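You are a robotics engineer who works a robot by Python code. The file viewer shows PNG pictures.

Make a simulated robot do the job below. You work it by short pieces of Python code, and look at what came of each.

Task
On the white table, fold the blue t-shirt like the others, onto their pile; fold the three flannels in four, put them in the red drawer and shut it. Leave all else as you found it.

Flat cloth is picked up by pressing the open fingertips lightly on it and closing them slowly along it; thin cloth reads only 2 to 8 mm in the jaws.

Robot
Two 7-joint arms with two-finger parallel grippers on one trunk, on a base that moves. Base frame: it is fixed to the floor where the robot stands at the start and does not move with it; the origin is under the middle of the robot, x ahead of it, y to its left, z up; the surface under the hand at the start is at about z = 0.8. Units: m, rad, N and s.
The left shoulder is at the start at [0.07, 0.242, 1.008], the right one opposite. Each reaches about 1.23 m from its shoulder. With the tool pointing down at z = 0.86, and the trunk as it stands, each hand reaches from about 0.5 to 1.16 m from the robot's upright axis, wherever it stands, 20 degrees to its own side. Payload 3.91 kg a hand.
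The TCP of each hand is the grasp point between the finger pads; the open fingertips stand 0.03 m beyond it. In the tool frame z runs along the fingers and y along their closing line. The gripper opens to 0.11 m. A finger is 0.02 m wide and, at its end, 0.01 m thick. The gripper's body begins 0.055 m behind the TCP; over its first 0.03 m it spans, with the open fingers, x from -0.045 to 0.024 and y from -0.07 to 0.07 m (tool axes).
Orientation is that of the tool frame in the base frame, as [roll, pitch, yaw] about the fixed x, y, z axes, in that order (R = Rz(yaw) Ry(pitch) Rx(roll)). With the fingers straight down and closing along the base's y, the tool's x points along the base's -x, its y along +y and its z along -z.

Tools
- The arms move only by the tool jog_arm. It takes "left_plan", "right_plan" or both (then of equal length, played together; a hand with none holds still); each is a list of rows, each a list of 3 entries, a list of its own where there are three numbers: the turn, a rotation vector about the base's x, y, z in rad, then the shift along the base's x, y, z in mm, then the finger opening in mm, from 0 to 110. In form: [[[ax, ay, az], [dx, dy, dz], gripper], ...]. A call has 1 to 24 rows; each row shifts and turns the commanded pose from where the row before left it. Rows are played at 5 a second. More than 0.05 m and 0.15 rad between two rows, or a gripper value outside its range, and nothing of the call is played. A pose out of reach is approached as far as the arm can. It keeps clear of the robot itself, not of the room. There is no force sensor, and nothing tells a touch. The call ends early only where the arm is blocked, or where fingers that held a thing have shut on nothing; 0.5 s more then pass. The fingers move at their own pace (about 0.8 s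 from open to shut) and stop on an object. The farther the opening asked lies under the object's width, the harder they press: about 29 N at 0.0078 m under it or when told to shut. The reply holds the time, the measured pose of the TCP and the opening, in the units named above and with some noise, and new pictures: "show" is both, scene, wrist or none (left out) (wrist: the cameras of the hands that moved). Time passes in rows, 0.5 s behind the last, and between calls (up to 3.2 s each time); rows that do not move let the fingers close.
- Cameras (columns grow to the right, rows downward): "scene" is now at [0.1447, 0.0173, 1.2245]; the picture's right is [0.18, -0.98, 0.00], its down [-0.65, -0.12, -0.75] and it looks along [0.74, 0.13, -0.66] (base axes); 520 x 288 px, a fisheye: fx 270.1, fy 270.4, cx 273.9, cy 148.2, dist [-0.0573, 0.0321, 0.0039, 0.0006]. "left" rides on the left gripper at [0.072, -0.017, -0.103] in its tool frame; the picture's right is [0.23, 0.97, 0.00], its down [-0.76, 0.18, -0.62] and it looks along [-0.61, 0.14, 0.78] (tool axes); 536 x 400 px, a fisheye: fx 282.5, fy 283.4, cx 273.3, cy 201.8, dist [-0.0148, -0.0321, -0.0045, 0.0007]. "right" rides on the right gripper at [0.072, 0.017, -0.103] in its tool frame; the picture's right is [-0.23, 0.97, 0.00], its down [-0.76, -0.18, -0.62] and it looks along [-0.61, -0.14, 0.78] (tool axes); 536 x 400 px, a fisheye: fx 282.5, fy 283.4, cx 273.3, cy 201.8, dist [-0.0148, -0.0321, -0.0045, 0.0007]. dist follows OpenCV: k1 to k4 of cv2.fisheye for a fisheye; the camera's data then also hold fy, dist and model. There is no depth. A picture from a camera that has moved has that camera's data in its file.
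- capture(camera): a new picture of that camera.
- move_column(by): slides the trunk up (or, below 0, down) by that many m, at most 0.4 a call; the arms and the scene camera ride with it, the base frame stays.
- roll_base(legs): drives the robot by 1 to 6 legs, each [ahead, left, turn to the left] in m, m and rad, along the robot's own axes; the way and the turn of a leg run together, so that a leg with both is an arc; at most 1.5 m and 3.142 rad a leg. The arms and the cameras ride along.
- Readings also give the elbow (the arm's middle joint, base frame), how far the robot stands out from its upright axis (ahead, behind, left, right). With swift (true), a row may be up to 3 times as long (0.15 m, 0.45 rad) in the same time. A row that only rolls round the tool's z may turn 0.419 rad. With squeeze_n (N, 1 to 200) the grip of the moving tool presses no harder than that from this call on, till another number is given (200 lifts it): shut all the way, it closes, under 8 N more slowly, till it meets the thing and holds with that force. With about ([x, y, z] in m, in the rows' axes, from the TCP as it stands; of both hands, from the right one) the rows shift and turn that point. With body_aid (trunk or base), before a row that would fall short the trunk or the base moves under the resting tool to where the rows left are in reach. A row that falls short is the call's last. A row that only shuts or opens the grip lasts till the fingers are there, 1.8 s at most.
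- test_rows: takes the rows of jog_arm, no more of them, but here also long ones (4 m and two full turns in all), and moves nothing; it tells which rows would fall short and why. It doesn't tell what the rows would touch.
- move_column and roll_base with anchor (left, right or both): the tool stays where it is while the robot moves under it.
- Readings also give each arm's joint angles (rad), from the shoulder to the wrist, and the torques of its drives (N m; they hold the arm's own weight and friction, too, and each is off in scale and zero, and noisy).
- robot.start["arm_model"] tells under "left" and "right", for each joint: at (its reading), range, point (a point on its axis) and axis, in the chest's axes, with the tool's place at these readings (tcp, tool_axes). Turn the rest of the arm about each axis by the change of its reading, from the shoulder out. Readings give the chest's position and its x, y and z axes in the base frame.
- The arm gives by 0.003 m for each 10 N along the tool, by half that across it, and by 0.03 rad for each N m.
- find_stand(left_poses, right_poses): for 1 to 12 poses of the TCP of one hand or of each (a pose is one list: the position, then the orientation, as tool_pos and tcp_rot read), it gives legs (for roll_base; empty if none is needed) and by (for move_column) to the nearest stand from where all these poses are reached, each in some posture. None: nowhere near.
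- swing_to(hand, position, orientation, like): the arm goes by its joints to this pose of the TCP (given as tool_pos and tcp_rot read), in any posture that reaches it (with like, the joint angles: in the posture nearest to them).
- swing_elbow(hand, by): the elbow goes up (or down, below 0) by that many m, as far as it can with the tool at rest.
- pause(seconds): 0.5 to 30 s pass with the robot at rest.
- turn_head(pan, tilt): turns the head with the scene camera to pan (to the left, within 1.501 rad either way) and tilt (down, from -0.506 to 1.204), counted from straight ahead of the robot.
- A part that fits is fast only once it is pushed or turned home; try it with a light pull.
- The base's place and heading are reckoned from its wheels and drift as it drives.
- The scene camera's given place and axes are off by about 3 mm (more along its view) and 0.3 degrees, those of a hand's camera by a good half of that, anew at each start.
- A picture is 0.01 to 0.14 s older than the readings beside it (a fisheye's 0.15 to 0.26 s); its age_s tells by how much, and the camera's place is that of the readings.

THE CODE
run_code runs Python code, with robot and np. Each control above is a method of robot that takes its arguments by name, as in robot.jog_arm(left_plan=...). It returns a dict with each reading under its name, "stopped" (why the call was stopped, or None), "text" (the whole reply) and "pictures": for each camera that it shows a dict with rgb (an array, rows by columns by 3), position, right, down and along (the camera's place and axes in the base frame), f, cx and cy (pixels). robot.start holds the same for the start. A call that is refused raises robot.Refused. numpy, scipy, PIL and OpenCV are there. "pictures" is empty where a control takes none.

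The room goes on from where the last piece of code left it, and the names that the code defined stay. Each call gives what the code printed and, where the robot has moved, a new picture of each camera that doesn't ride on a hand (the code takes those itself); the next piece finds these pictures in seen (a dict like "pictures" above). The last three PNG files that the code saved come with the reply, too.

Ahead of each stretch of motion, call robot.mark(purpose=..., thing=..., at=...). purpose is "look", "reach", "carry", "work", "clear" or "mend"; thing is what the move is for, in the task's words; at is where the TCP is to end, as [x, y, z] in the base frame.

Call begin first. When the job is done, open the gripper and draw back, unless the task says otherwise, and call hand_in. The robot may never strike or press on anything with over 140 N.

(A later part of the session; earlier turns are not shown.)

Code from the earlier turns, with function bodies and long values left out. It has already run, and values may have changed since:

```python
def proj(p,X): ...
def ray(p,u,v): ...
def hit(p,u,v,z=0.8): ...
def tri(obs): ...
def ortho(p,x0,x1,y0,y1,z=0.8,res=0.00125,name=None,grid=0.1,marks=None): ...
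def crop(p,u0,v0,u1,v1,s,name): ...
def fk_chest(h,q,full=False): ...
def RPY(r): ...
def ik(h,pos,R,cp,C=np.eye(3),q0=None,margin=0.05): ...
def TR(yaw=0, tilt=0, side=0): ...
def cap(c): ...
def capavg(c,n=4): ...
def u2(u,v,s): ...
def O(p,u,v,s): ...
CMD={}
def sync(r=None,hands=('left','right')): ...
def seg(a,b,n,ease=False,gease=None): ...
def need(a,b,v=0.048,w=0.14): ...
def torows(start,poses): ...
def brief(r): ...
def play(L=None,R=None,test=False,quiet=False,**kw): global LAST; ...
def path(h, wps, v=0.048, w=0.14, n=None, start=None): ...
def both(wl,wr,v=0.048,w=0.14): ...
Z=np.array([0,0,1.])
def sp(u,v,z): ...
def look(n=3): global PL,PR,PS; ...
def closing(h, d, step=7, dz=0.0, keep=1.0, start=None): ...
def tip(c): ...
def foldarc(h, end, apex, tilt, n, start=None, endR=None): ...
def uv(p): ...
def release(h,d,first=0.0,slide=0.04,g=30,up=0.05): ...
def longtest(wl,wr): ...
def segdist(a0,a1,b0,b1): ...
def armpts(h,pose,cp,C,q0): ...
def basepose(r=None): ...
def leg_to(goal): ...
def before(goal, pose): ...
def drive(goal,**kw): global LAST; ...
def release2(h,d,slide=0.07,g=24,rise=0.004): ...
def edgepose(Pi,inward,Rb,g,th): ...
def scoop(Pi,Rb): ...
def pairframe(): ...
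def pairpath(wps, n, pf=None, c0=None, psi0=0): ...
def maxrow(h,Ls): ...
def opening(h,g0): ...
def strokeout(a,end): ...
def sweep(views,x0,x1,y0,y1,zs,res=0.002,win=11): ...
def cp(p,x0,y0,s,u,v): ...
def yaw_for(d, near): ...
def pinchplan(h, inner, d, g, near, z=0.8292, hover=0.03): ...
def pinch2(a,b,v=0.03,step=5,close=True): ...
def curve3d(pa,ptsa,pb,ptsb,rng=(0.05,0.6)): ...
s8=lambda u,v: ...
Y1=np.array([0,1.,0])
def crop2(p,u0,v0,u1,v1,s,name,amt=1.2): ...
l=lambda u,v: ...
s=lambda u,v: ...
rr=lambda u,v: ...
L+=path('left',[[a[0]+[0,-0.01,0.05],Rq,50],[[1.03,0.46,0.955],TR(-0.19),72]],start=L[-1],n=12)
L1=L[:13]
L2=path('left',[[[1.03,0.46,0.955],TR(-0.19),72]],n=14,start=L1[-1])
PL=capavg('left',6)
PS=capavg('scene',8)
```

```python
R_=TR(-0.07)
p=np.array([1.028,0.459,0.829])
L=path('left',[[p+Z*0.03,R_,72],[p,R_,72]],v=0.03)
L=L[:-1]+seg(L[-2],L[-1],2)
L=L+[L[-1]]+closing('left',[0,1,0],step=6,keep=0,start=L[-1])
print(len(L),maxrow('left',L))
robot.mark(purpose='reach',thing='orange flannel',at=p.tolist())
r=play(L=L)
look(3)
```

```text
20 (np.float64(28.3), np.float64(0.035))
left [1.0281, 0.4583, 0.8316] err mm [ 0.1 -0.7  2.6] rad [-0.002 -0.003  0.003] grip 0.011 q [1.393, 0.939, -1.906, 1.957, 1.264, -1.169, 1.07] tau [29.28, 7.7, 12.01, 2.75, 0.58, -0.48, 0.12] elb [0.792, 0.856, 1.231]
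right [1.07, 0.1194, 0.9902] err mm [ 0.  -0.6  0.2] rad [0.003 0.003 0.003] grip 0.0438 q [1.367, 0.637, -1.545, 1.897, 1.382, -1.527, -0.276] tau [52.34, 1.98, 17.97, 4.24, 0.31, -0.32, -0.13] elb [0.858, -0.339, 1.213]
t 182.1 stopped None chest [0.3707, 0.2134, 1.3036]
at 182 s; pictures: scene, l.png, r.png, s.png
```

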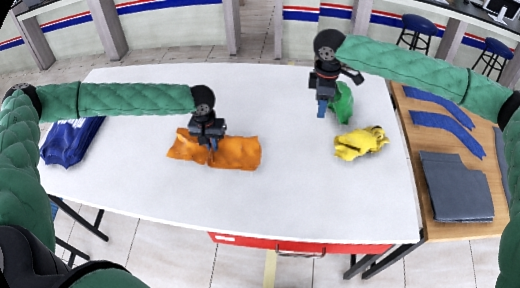

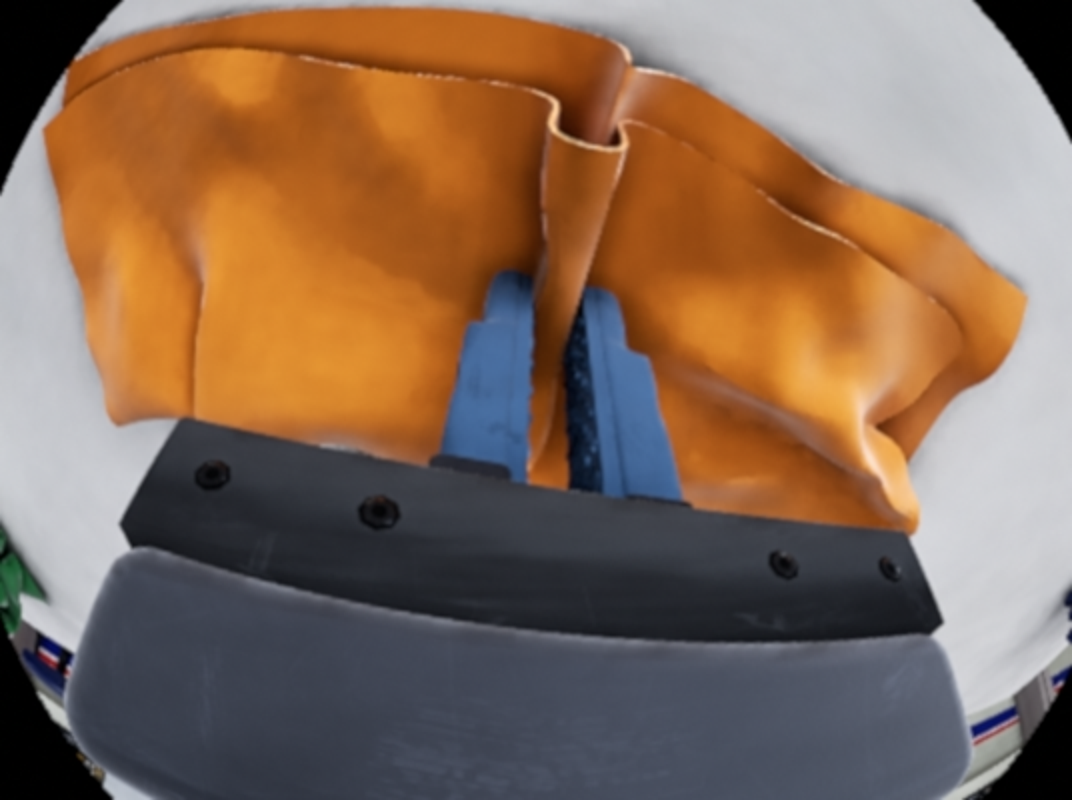

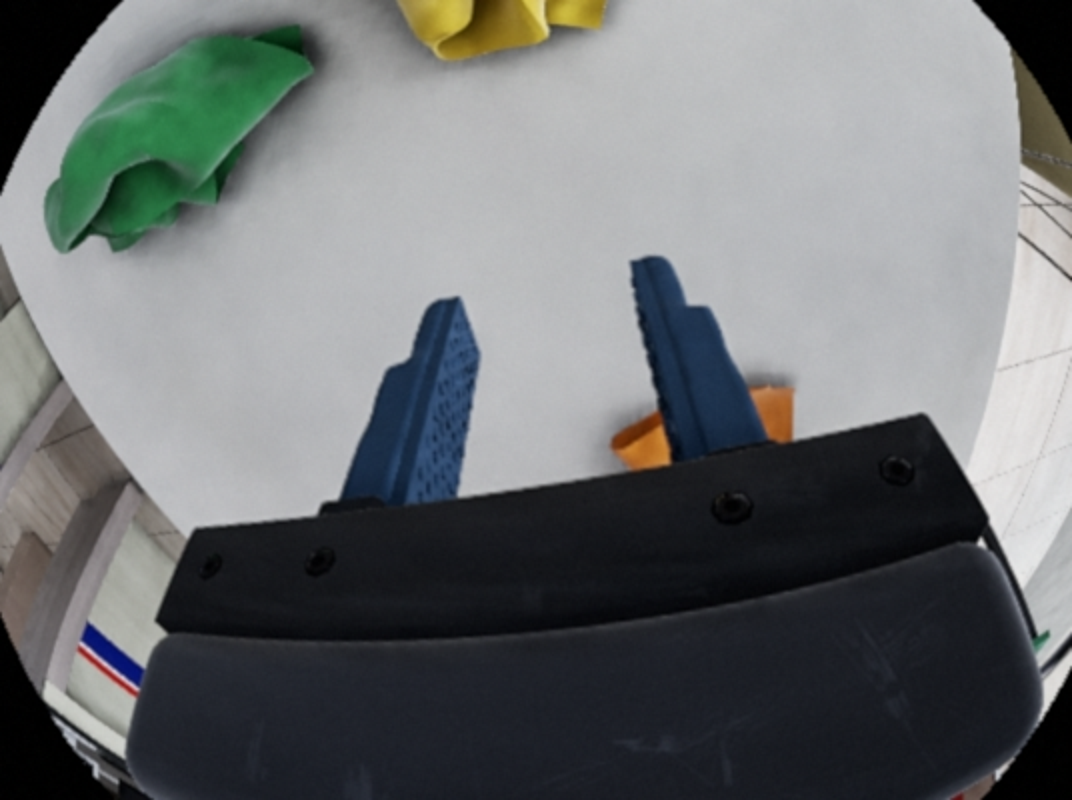

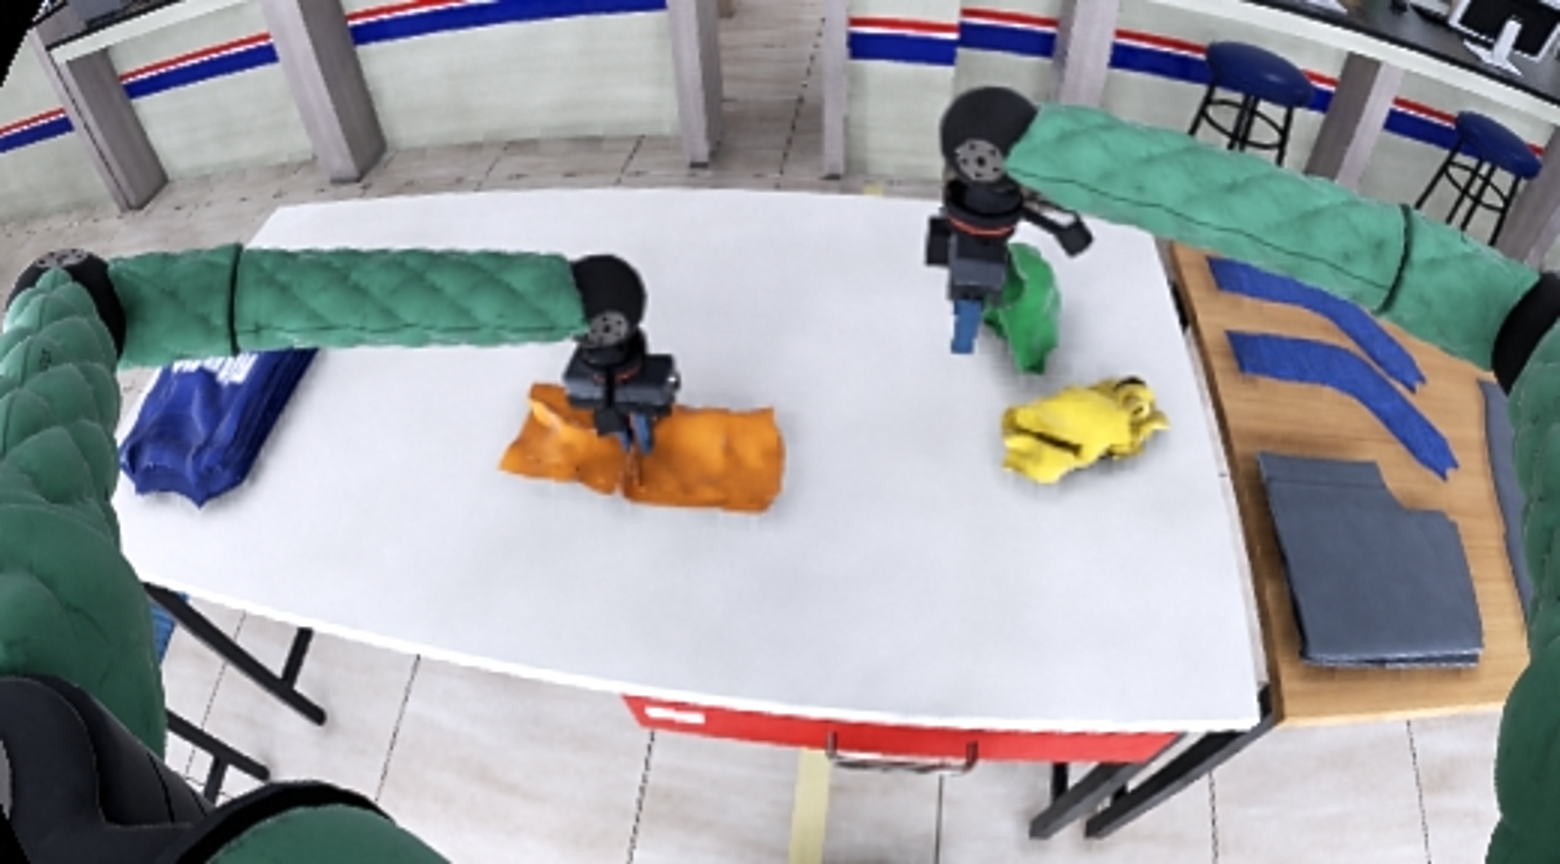

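```python
a=CMD['left']
L=seg(a,[a[0]+Z*0.012,a[1],0],2)
L+=path('left',[[[1.028,0.459,1.02],a[1],0]],v=0.03,start=L[-1])
robot.mark(purpose='work',thing='orange flannel',at=[1.028,0.459,1.02])
r=play(L=L)
look(3)
crop2(PS,150,60,290,190,7,'a.png')
```

```text
left [1.0278, 0.4588, 1.0192] err mm [-0.2 -0.2 -0.8] rad [ 0.    -0.002  0.003] grip 0.01 q [1.604, 1.019, -1.789, 2.094, 1.48, -1.393, 1.051] tau [33.65, 0.45, 18.06, 2.42, 0.67, -0.32, 0.09] elb [0.767, 0.883, 1.306]
right [1.07, 0.1195, 0.9903] err mm [ 0.  -0.5  0.3] rad [0.003 0.003 0.003] grip 0.0438 q [1.368, 0.639, -1.543, 1.899, 1.384, -1.527, -0.276] tau [51.7, 1.54, 17.15, 4.05, 0.19, -0.13, -0.27] elb [0.857, -0.34, 1.212]
t 184.4 stopped None chest [0.3712, 0.214, 1.3024]
at 185 s; pictures: scene, r.png, s.png, a.png
```

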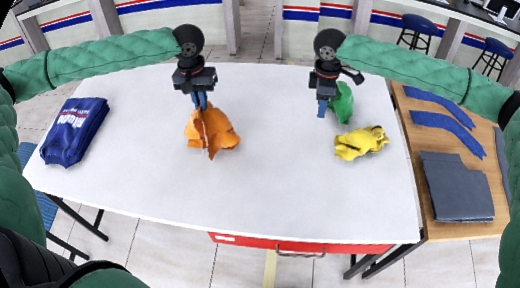

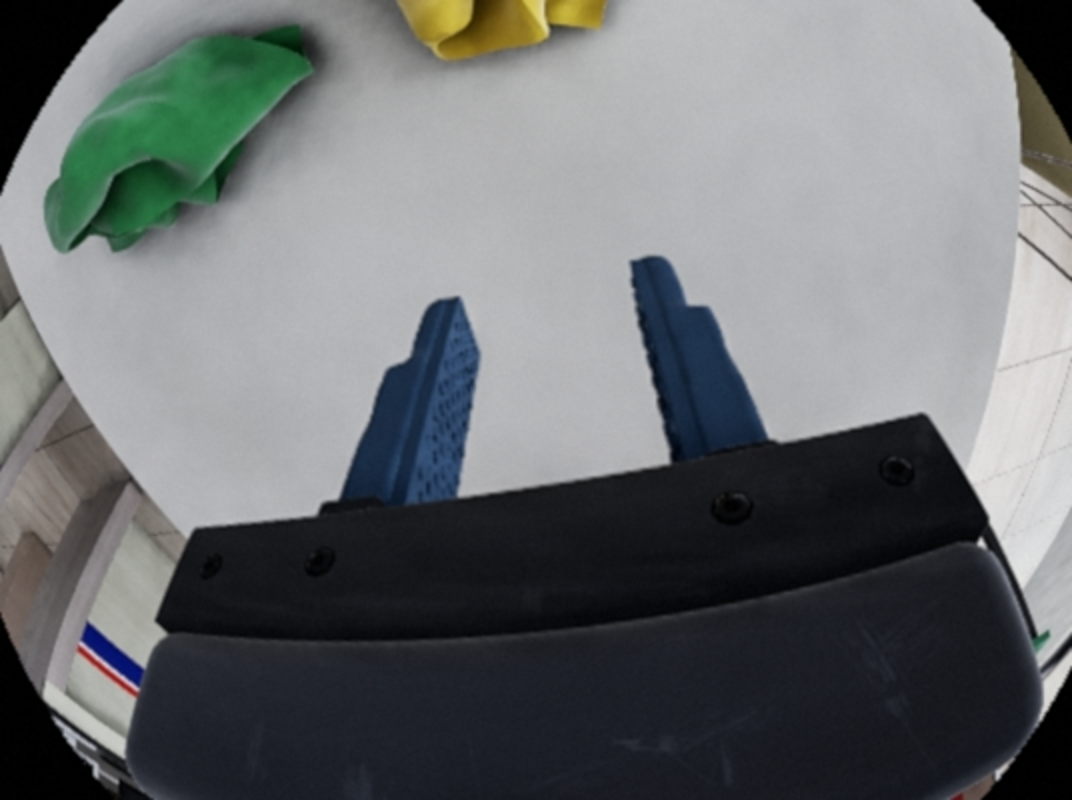

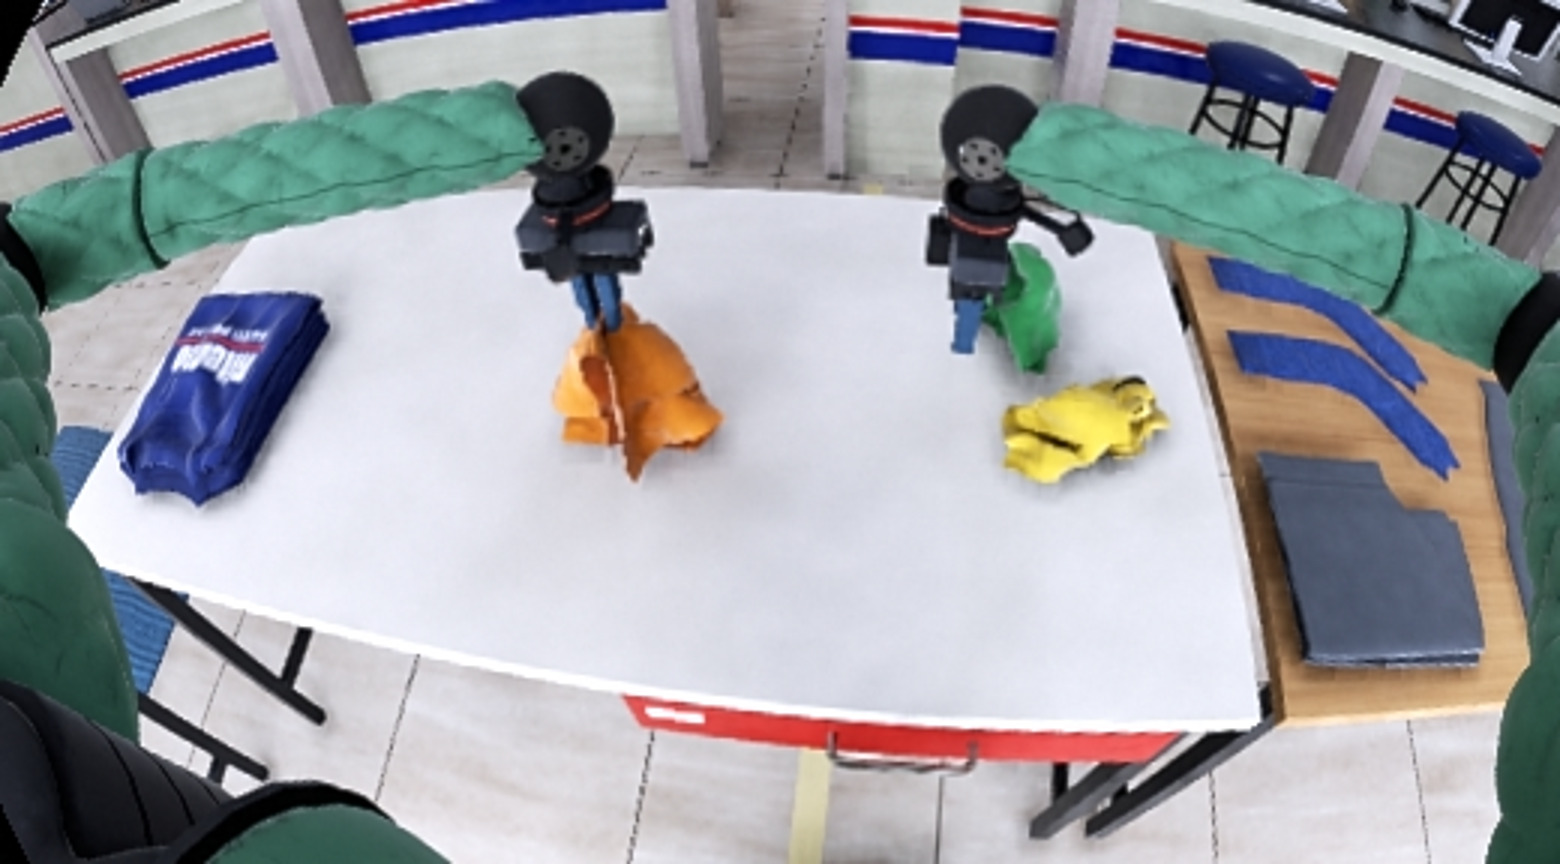

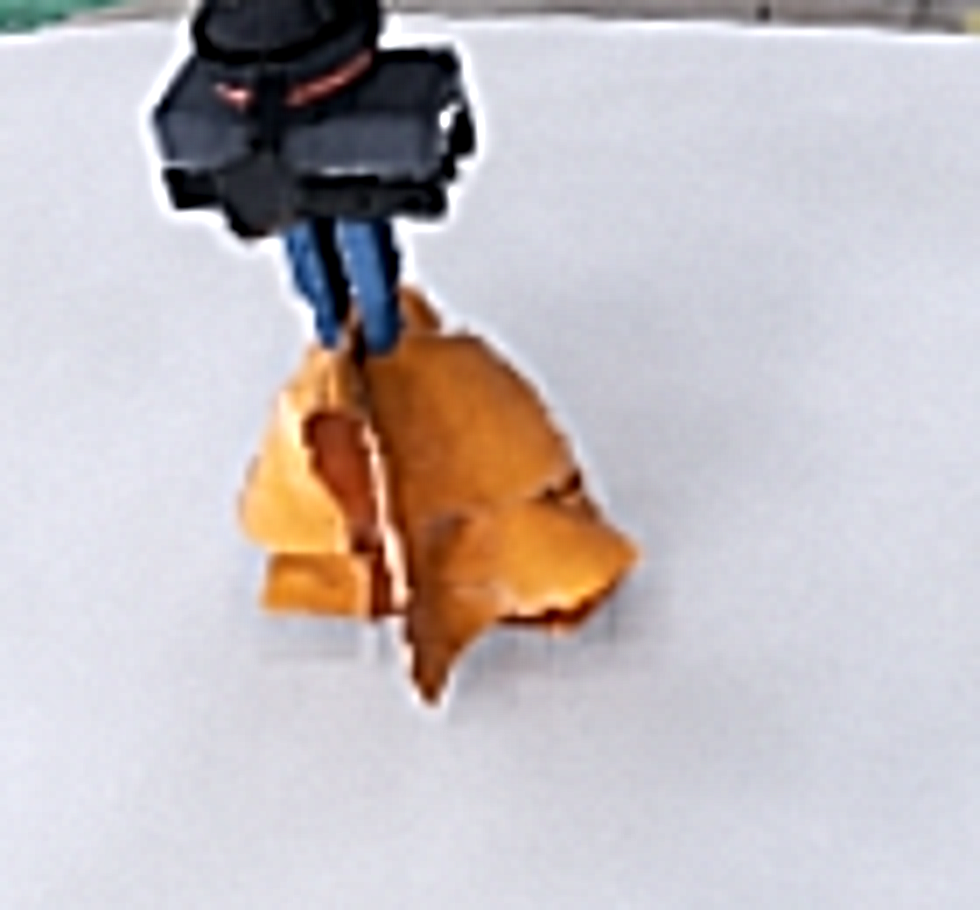

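View /workdir/runs/start0/l.png

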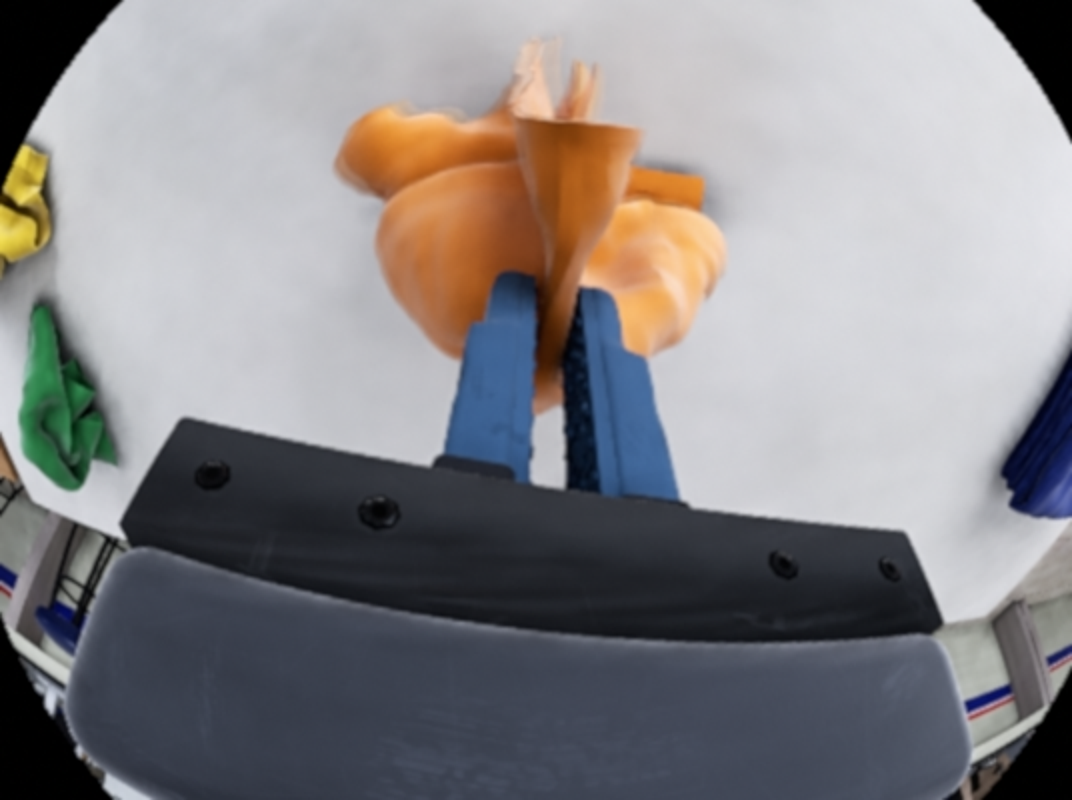

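```python
look(5)
crop2(PS,165,80,260,175,10,'a.png')
crop2(PL,140,0,400,240,4,'b.png')
ortho(PL,0.9,1.2,0.3,0.62,z=0.83,res=0.0005,name='o.png',grid=0.05)
```

```text
at 185 s; pictures: a.png, b.png, o.png
```

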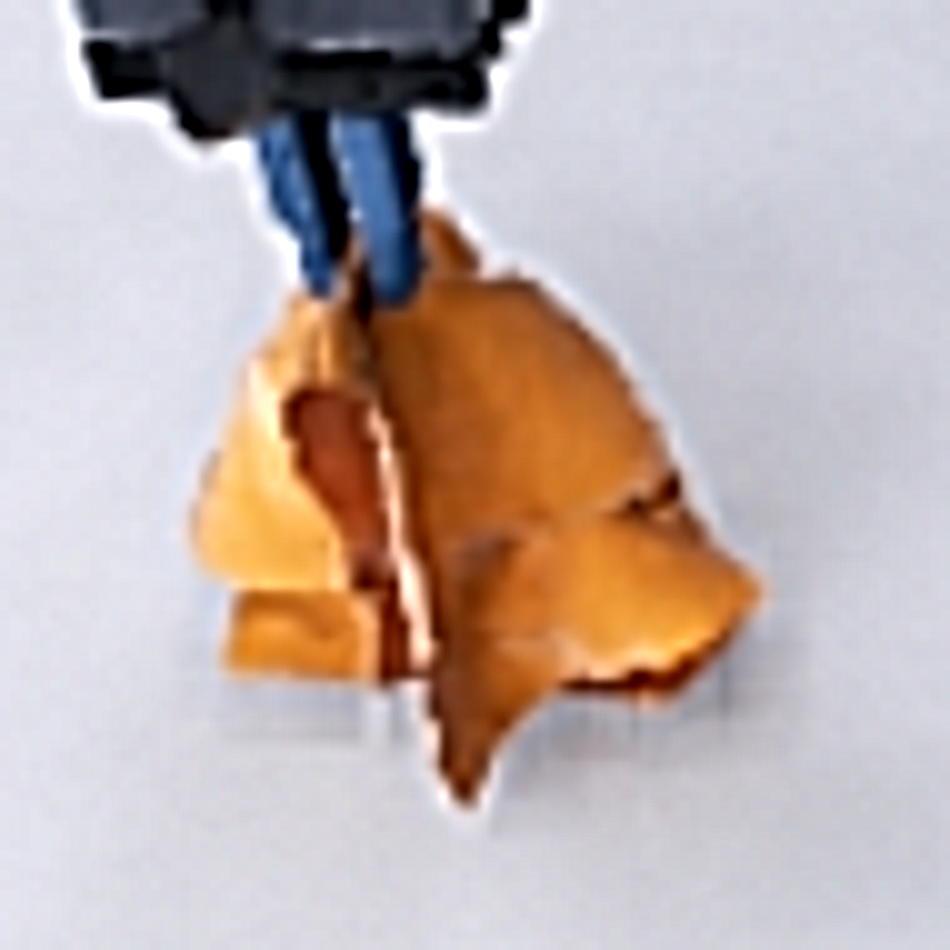

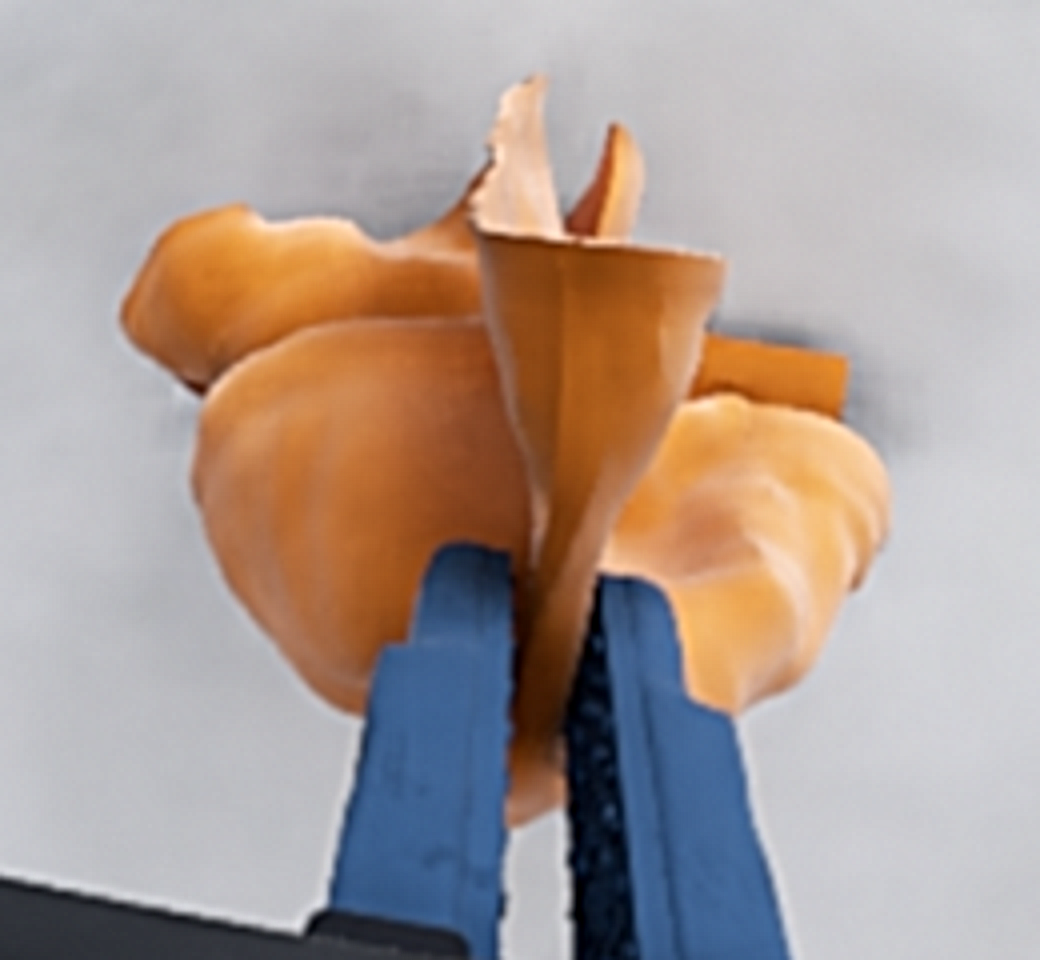

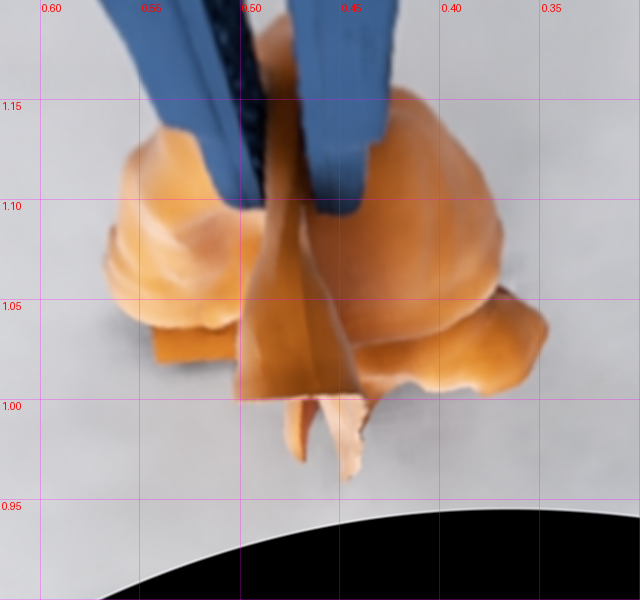

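```python
S=lambda u,v:cp(PS,165,80,10,u,v); W=lambda u,v:cp(PL,140,0,4,u,v)
for nm,a,b in [('C',S(225,668),W(848,357)),('B',S(468,805),W(540,75)),('flareR',S(765,590),W(122,315)),('loop',S(290,405),W(722,262)),('A?',S(420,680),W(618,125))]:
    X,e=tri([a,b]); print(nm,X.round(3),e)
def sidepose(tipxyz,yaw,side,g=0):
    R_=TR(yaw,0,side); return [np.array(tipxyz,float)-0.03*R_[:,2],R_,g]
print(TR(0,0,0.5)[:,2])
w=[sidepose([1.03,0.52,1.0],-0.035,-0.6),sidepose([1.035,0.65,0.93],-0.035,-0.9),sidepose([1.04,0.80,0.86],-0.035,-0.9),sidepose([1.04,0.88,0.825],-0.035,-0.9)]
longtest(w,None)
```

```text
C [1.021 0.545 0.819] [array([-0., -0.]), array([-0.1,  0. ])]
B [0.961 0.446 0.832] [array([-0.9,  0.3]), array([-2.9,  0.8])]
flareR [1.028 0.356 0.862] [array([-0.5,  0.5]), array([-1.5,  1.4])]
loop [0.975 0.468 0.997] [array([-0.7,  0.1]), array([-4.3,  0.5])]
A? [0.97  0.458 0.882] [array([-2.5,  0.6]), array([-9.2,  1.8])]
[ 0.          0.47942554 -0.87758256]
every row is in reach
at 185 s; pictures: scene
```

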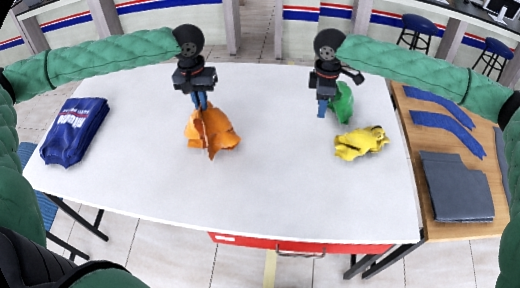

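```python
w=[sidepose([1.03,0.50,1.0],-0.05,-0.55),sidepose([1.032,0.58,0.985],-0.035,-0.95)]
L=path('left',w,v=0.03,w=0.13)
print(len(L),maxrow('left',L))
robot.mark(purpose='work',thing='orange flannel',at=sidepose([1.04,0.86,0.825],-0.035,-0.9)[0].tolist())
r=play(L=L)
look(3)
crop2(PS,100,70,240,185,7,'a.png')
crop2(PL,100,0,436,260,3,'b.png')
```

```text
9 (np.float64(25.3), np.float64(0.117))
left [1.0334, 0.6043, 1.0015] err mm [ 0.5 -0.1 -1. ] rad [ 0.    -0.003  0.001] grip 0.0096 q [1.288, 1.361, -1.6, 1.841, 2.429, -0.998, 0.047] tau [25.89, 12.82, 18.5, 3.23, 1.29, -0.19, 0.03] elb [0.598, 0.968, 1.262]
right [1.0702, 0.1193, 0.99] err mm [ 0.2 -0.7  0. ] rad [0.005 0.003 0.003] grip 0.0438 q [1.365, 0.641, -1.545, 1.897, 1.382, -1.524, -0.279] tau [51.89, 2.53, 17.14, 5.74, 0.16, -0.16, -0.07] elb [0.856, -0.341, 1.213]
t 187.6 stopped None chest [0.3704, 0.216, 1.3042]
at 188 s; pictures: scene, s.png, a.png, b.png
```

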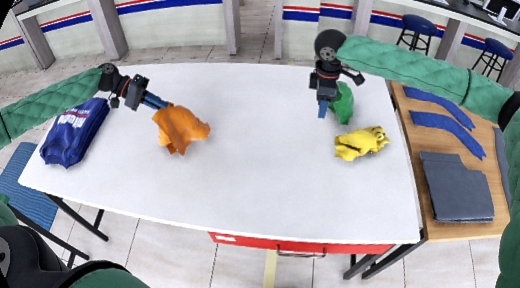

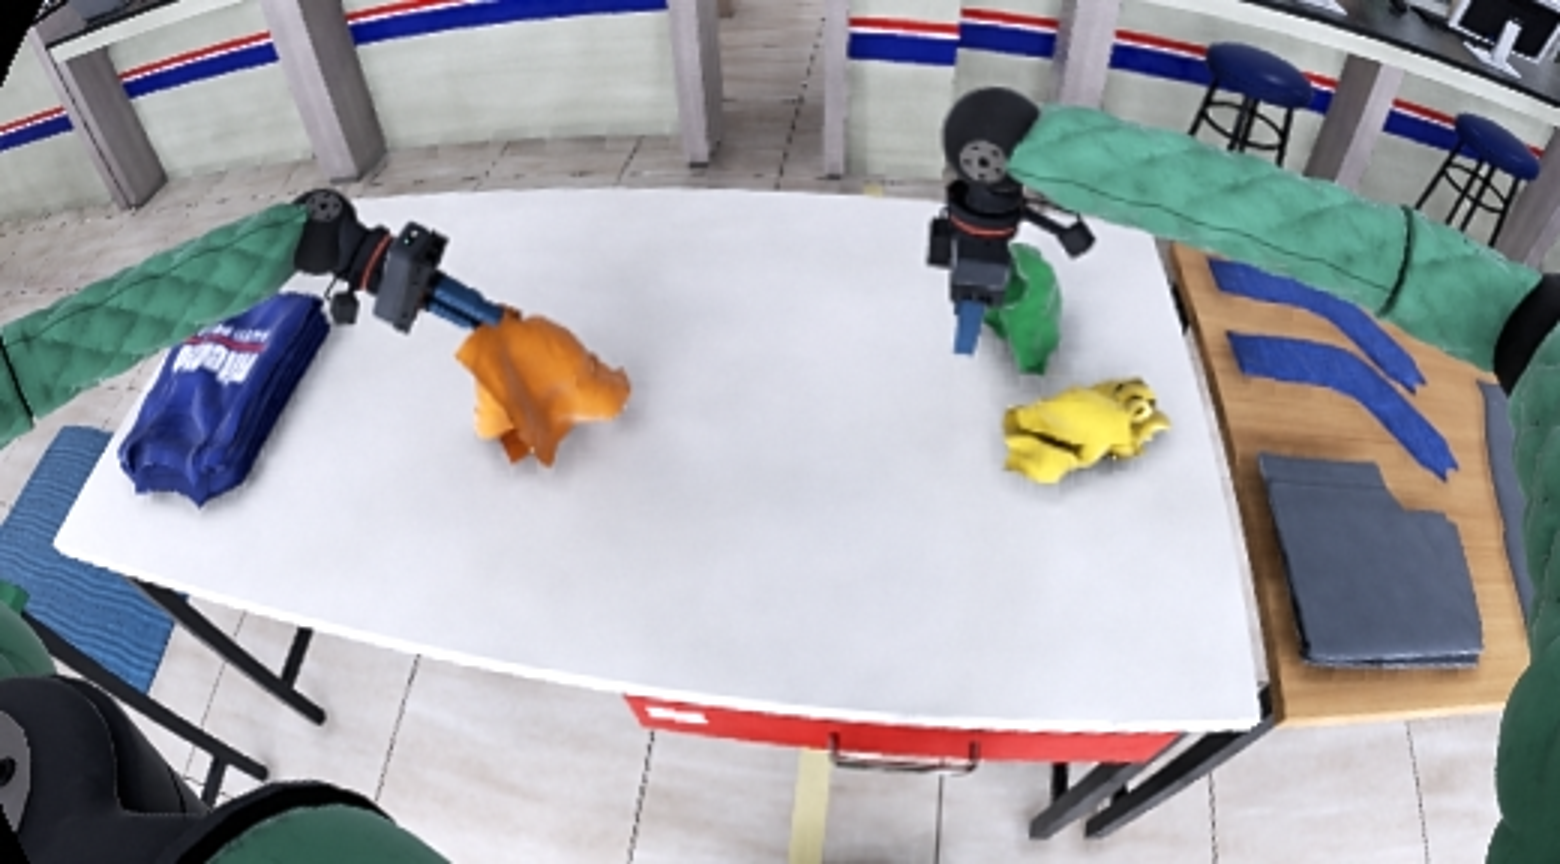

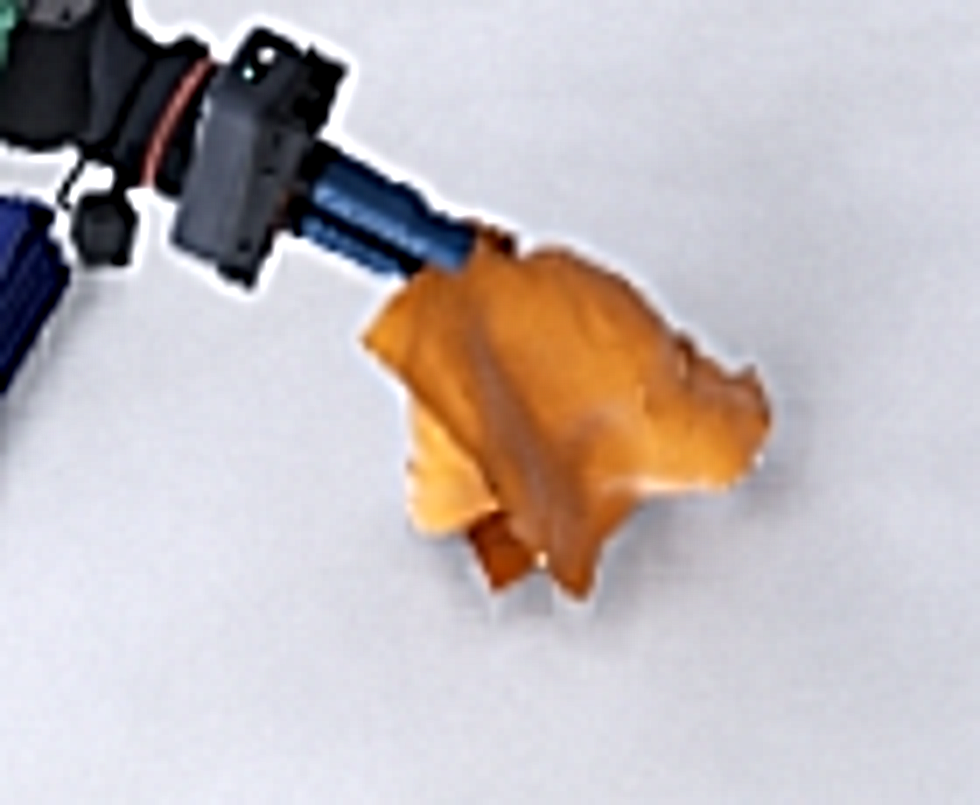

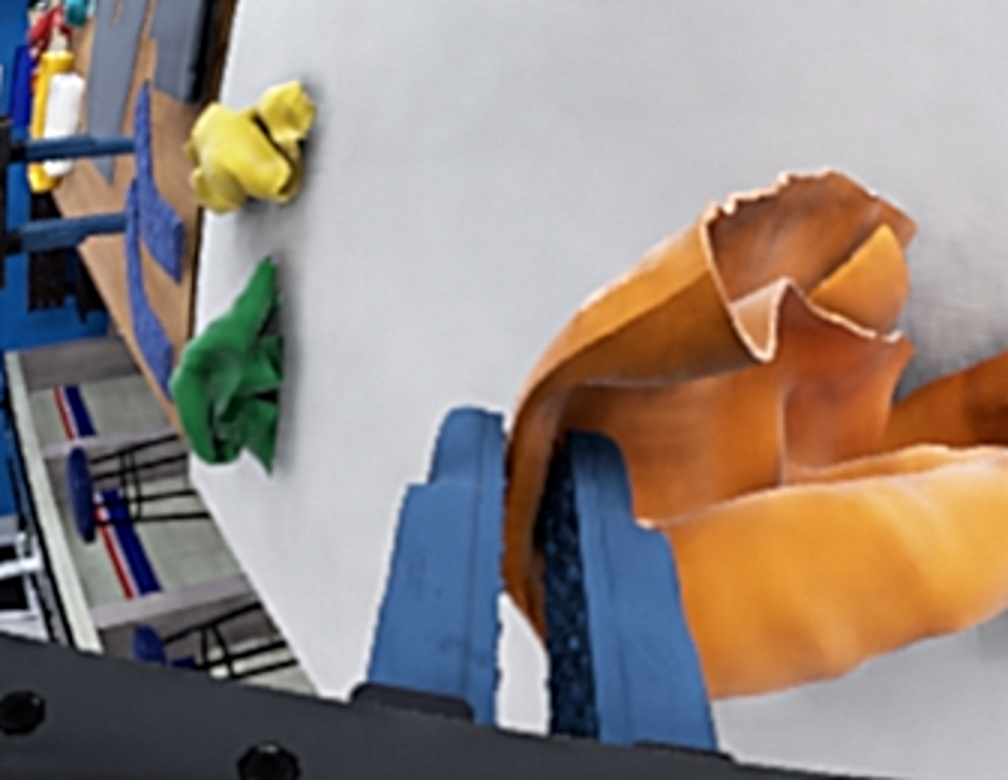

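```python
w=[sidepose([1.035,0.67,0.945],-0.035,-0.98),sidepose([1.038,0.77,0.875],-0.035,-0.98),sidepose([1.04,0.84,0.826],-0.035,-0.95)]
L=path('left',w,v=0.03,w=0.13)
print(len(L),maxrow('left',L)); play(L=L,test=True)
r=play(L=L)
look(3)
crop2(PS,70,80,210,185,7,'a.png')
crop2(PL,100,0,500,300,3,'b.png')
```

```text
12 (np.float64(28.6), np.float64(0.009))
every row is in reach
left [1.0406, 0.8648, 0.8416] err mm [-0.3  0.4 -1.9] rad [-0.003  0.002 -0.002] grip 0.0096 q [1.087, 1.3, -1.642, 1.229, 2.625, -1.319, -0.51] tau [25.63, 25.53, 15.99, 0.05, 1.26, -0.68, 0.17] elb [0.613, 0.958, 1.22]
right [1.0702, 0.1198, 0.9901] err mm [ 0.2 -0.2  0.1] rad [0.003 0.003 0.003] grip 0.0438 q [1.365, 0.642, -1.545, 1.897, 1.381, -1.522, -0.279] tau [51.38, 3.23, 19.85, 4.8, 0.07, -0.11, -0.09] elb [0.856, -0.341, 1.214]
t 190.5 stopped None chest [0.3707, 0.2172, 1.3054]
at 191 s; pictures: scene, s.png, a.png, b.png
```

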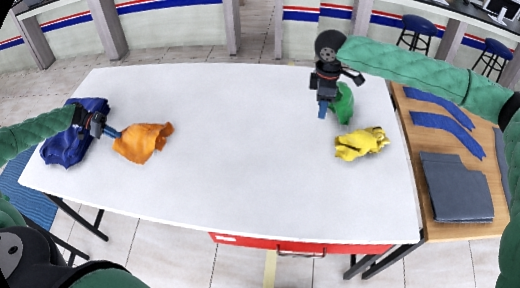

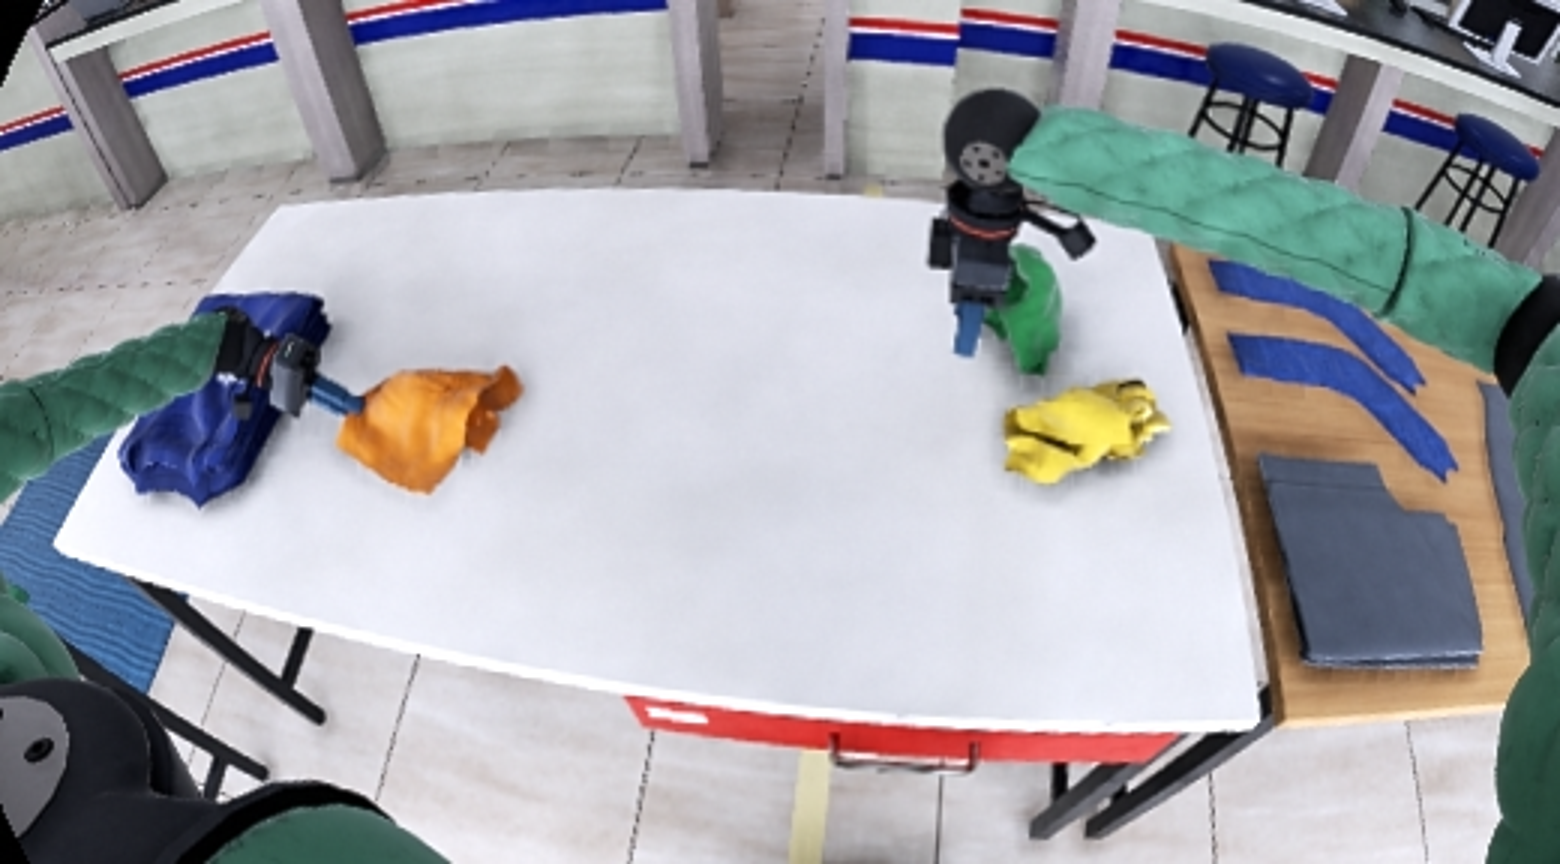

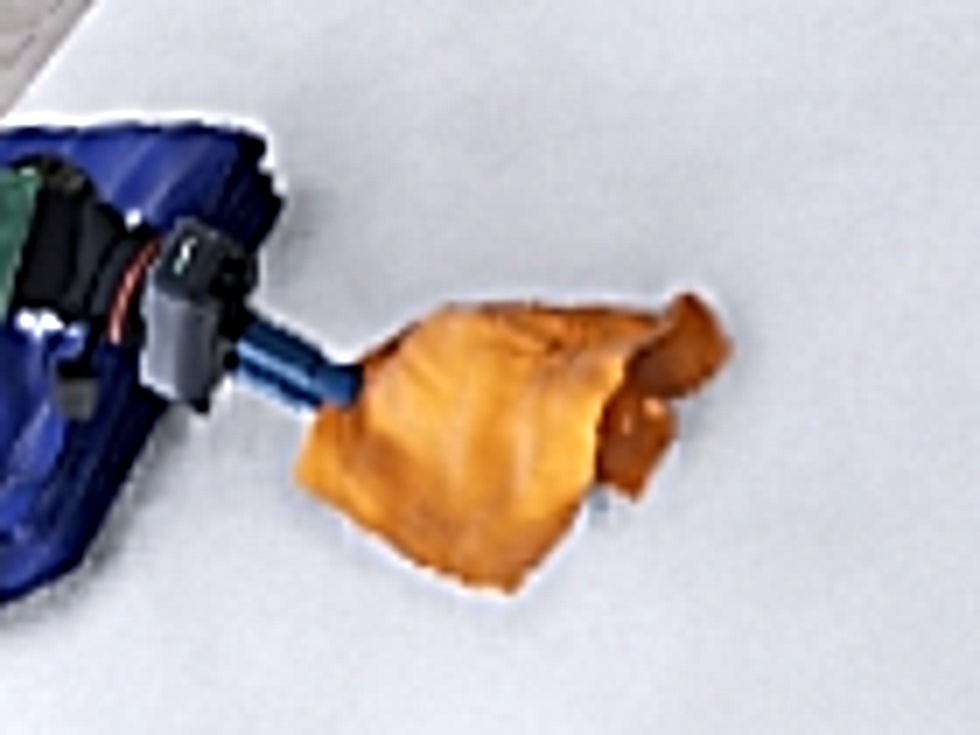

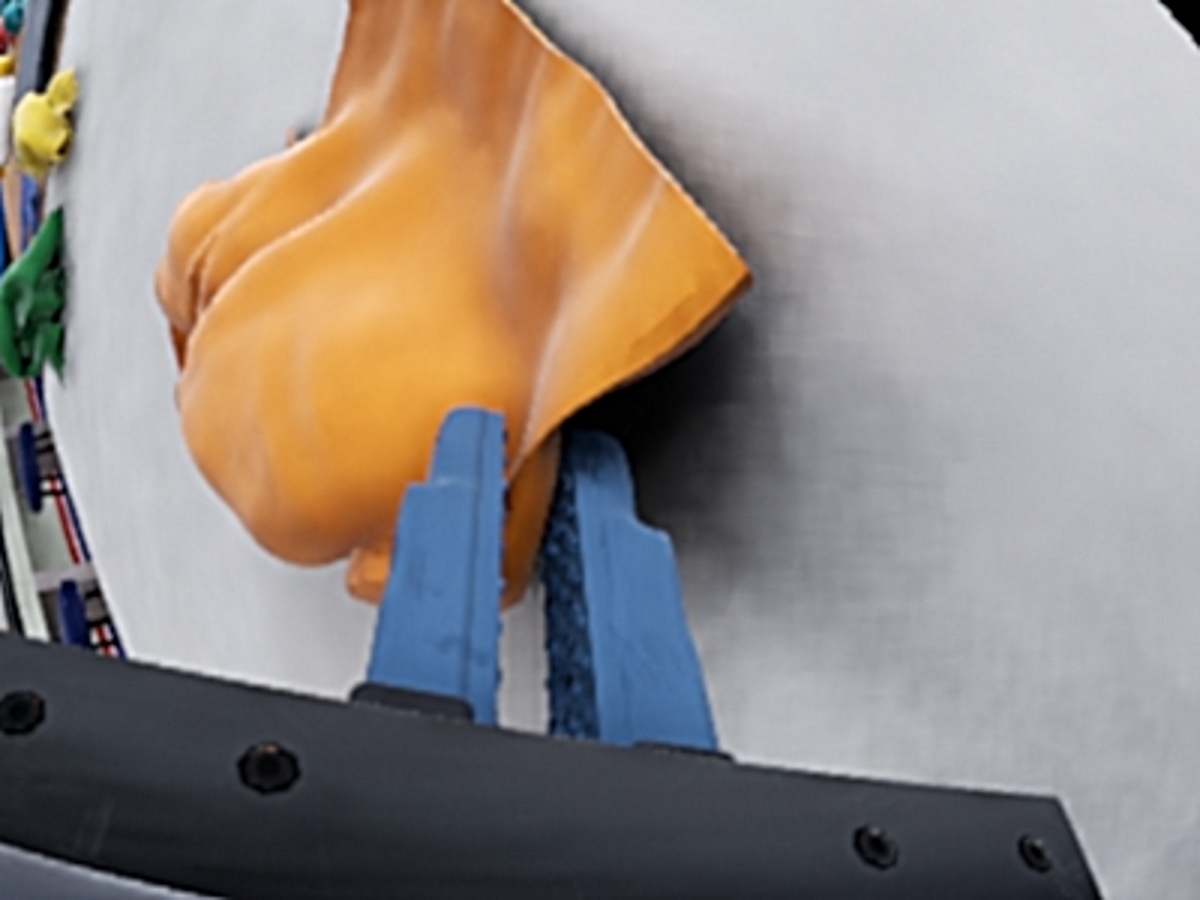

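```python
a=CMD['left']; ax=a[1][:,2]
L=[[a[0],a[1],18],[a[0],a[1],30],[a[0]-ax*0.012+Y1*0.004,a[1],32],[a[0]-ax*0.035+Y1*0.008,a[1],32]]
L+=path('left',[[[1.042,0.895,0.93],TR(-0.035,0,-0.6),36],[[1.06,0.78,0.99],TR(-0.035),44]],v=0.04,start=L[-1])
print(len(L),maxrow('left',L))
robot.mark(purpose='clear',thing='orange flannel',at=[1.06,0.78,0.99])
r=play(L=L)
look(4)
crop2(PS,70,80,210,185,7,'a.png')
crop2(PL,100,0,440,260,3,'b.png')
ortho(PL,0.9,1.2,0.6,0.95,z=0.815,res=0.0005,name='o.png',grid=0.05)
```

```text
12 (np.float64(28.5), np.float64(0.131))
left [1.06, 0.7799, 0.9893] err mm [ 0.  -0.1 -0.7] rad [-0.002  0.     0.005] grip 0.0428 q [1.457, 1.37, -1.663, 1.806, 1.496, -1.37, 0.45] tau [24.97, 7.39, 19.14, 2.38, 0.57, -0.31, 0.25] elb [0.597, 0.97, 1.2851]
right [1.0702, 0.1196, 0.9899] err mm [ 0.2 -0.4 -0.1] rad [0.003 0.005 0.003] grip 0.0438 q [1.365, 0.641, -1.545, 1.897, 1.382, -1.524, -0.278] tau [52.51, 1.28, 17.99, 5.41, 0.1, -0.26, -0.16] elb [0.857, -0.34, 1.213]
t 194.5 stopped None chest [0.3708, 0.2154, 1.3042]
at 194 s; pictures: scene, a.png, b.png, o.png
```

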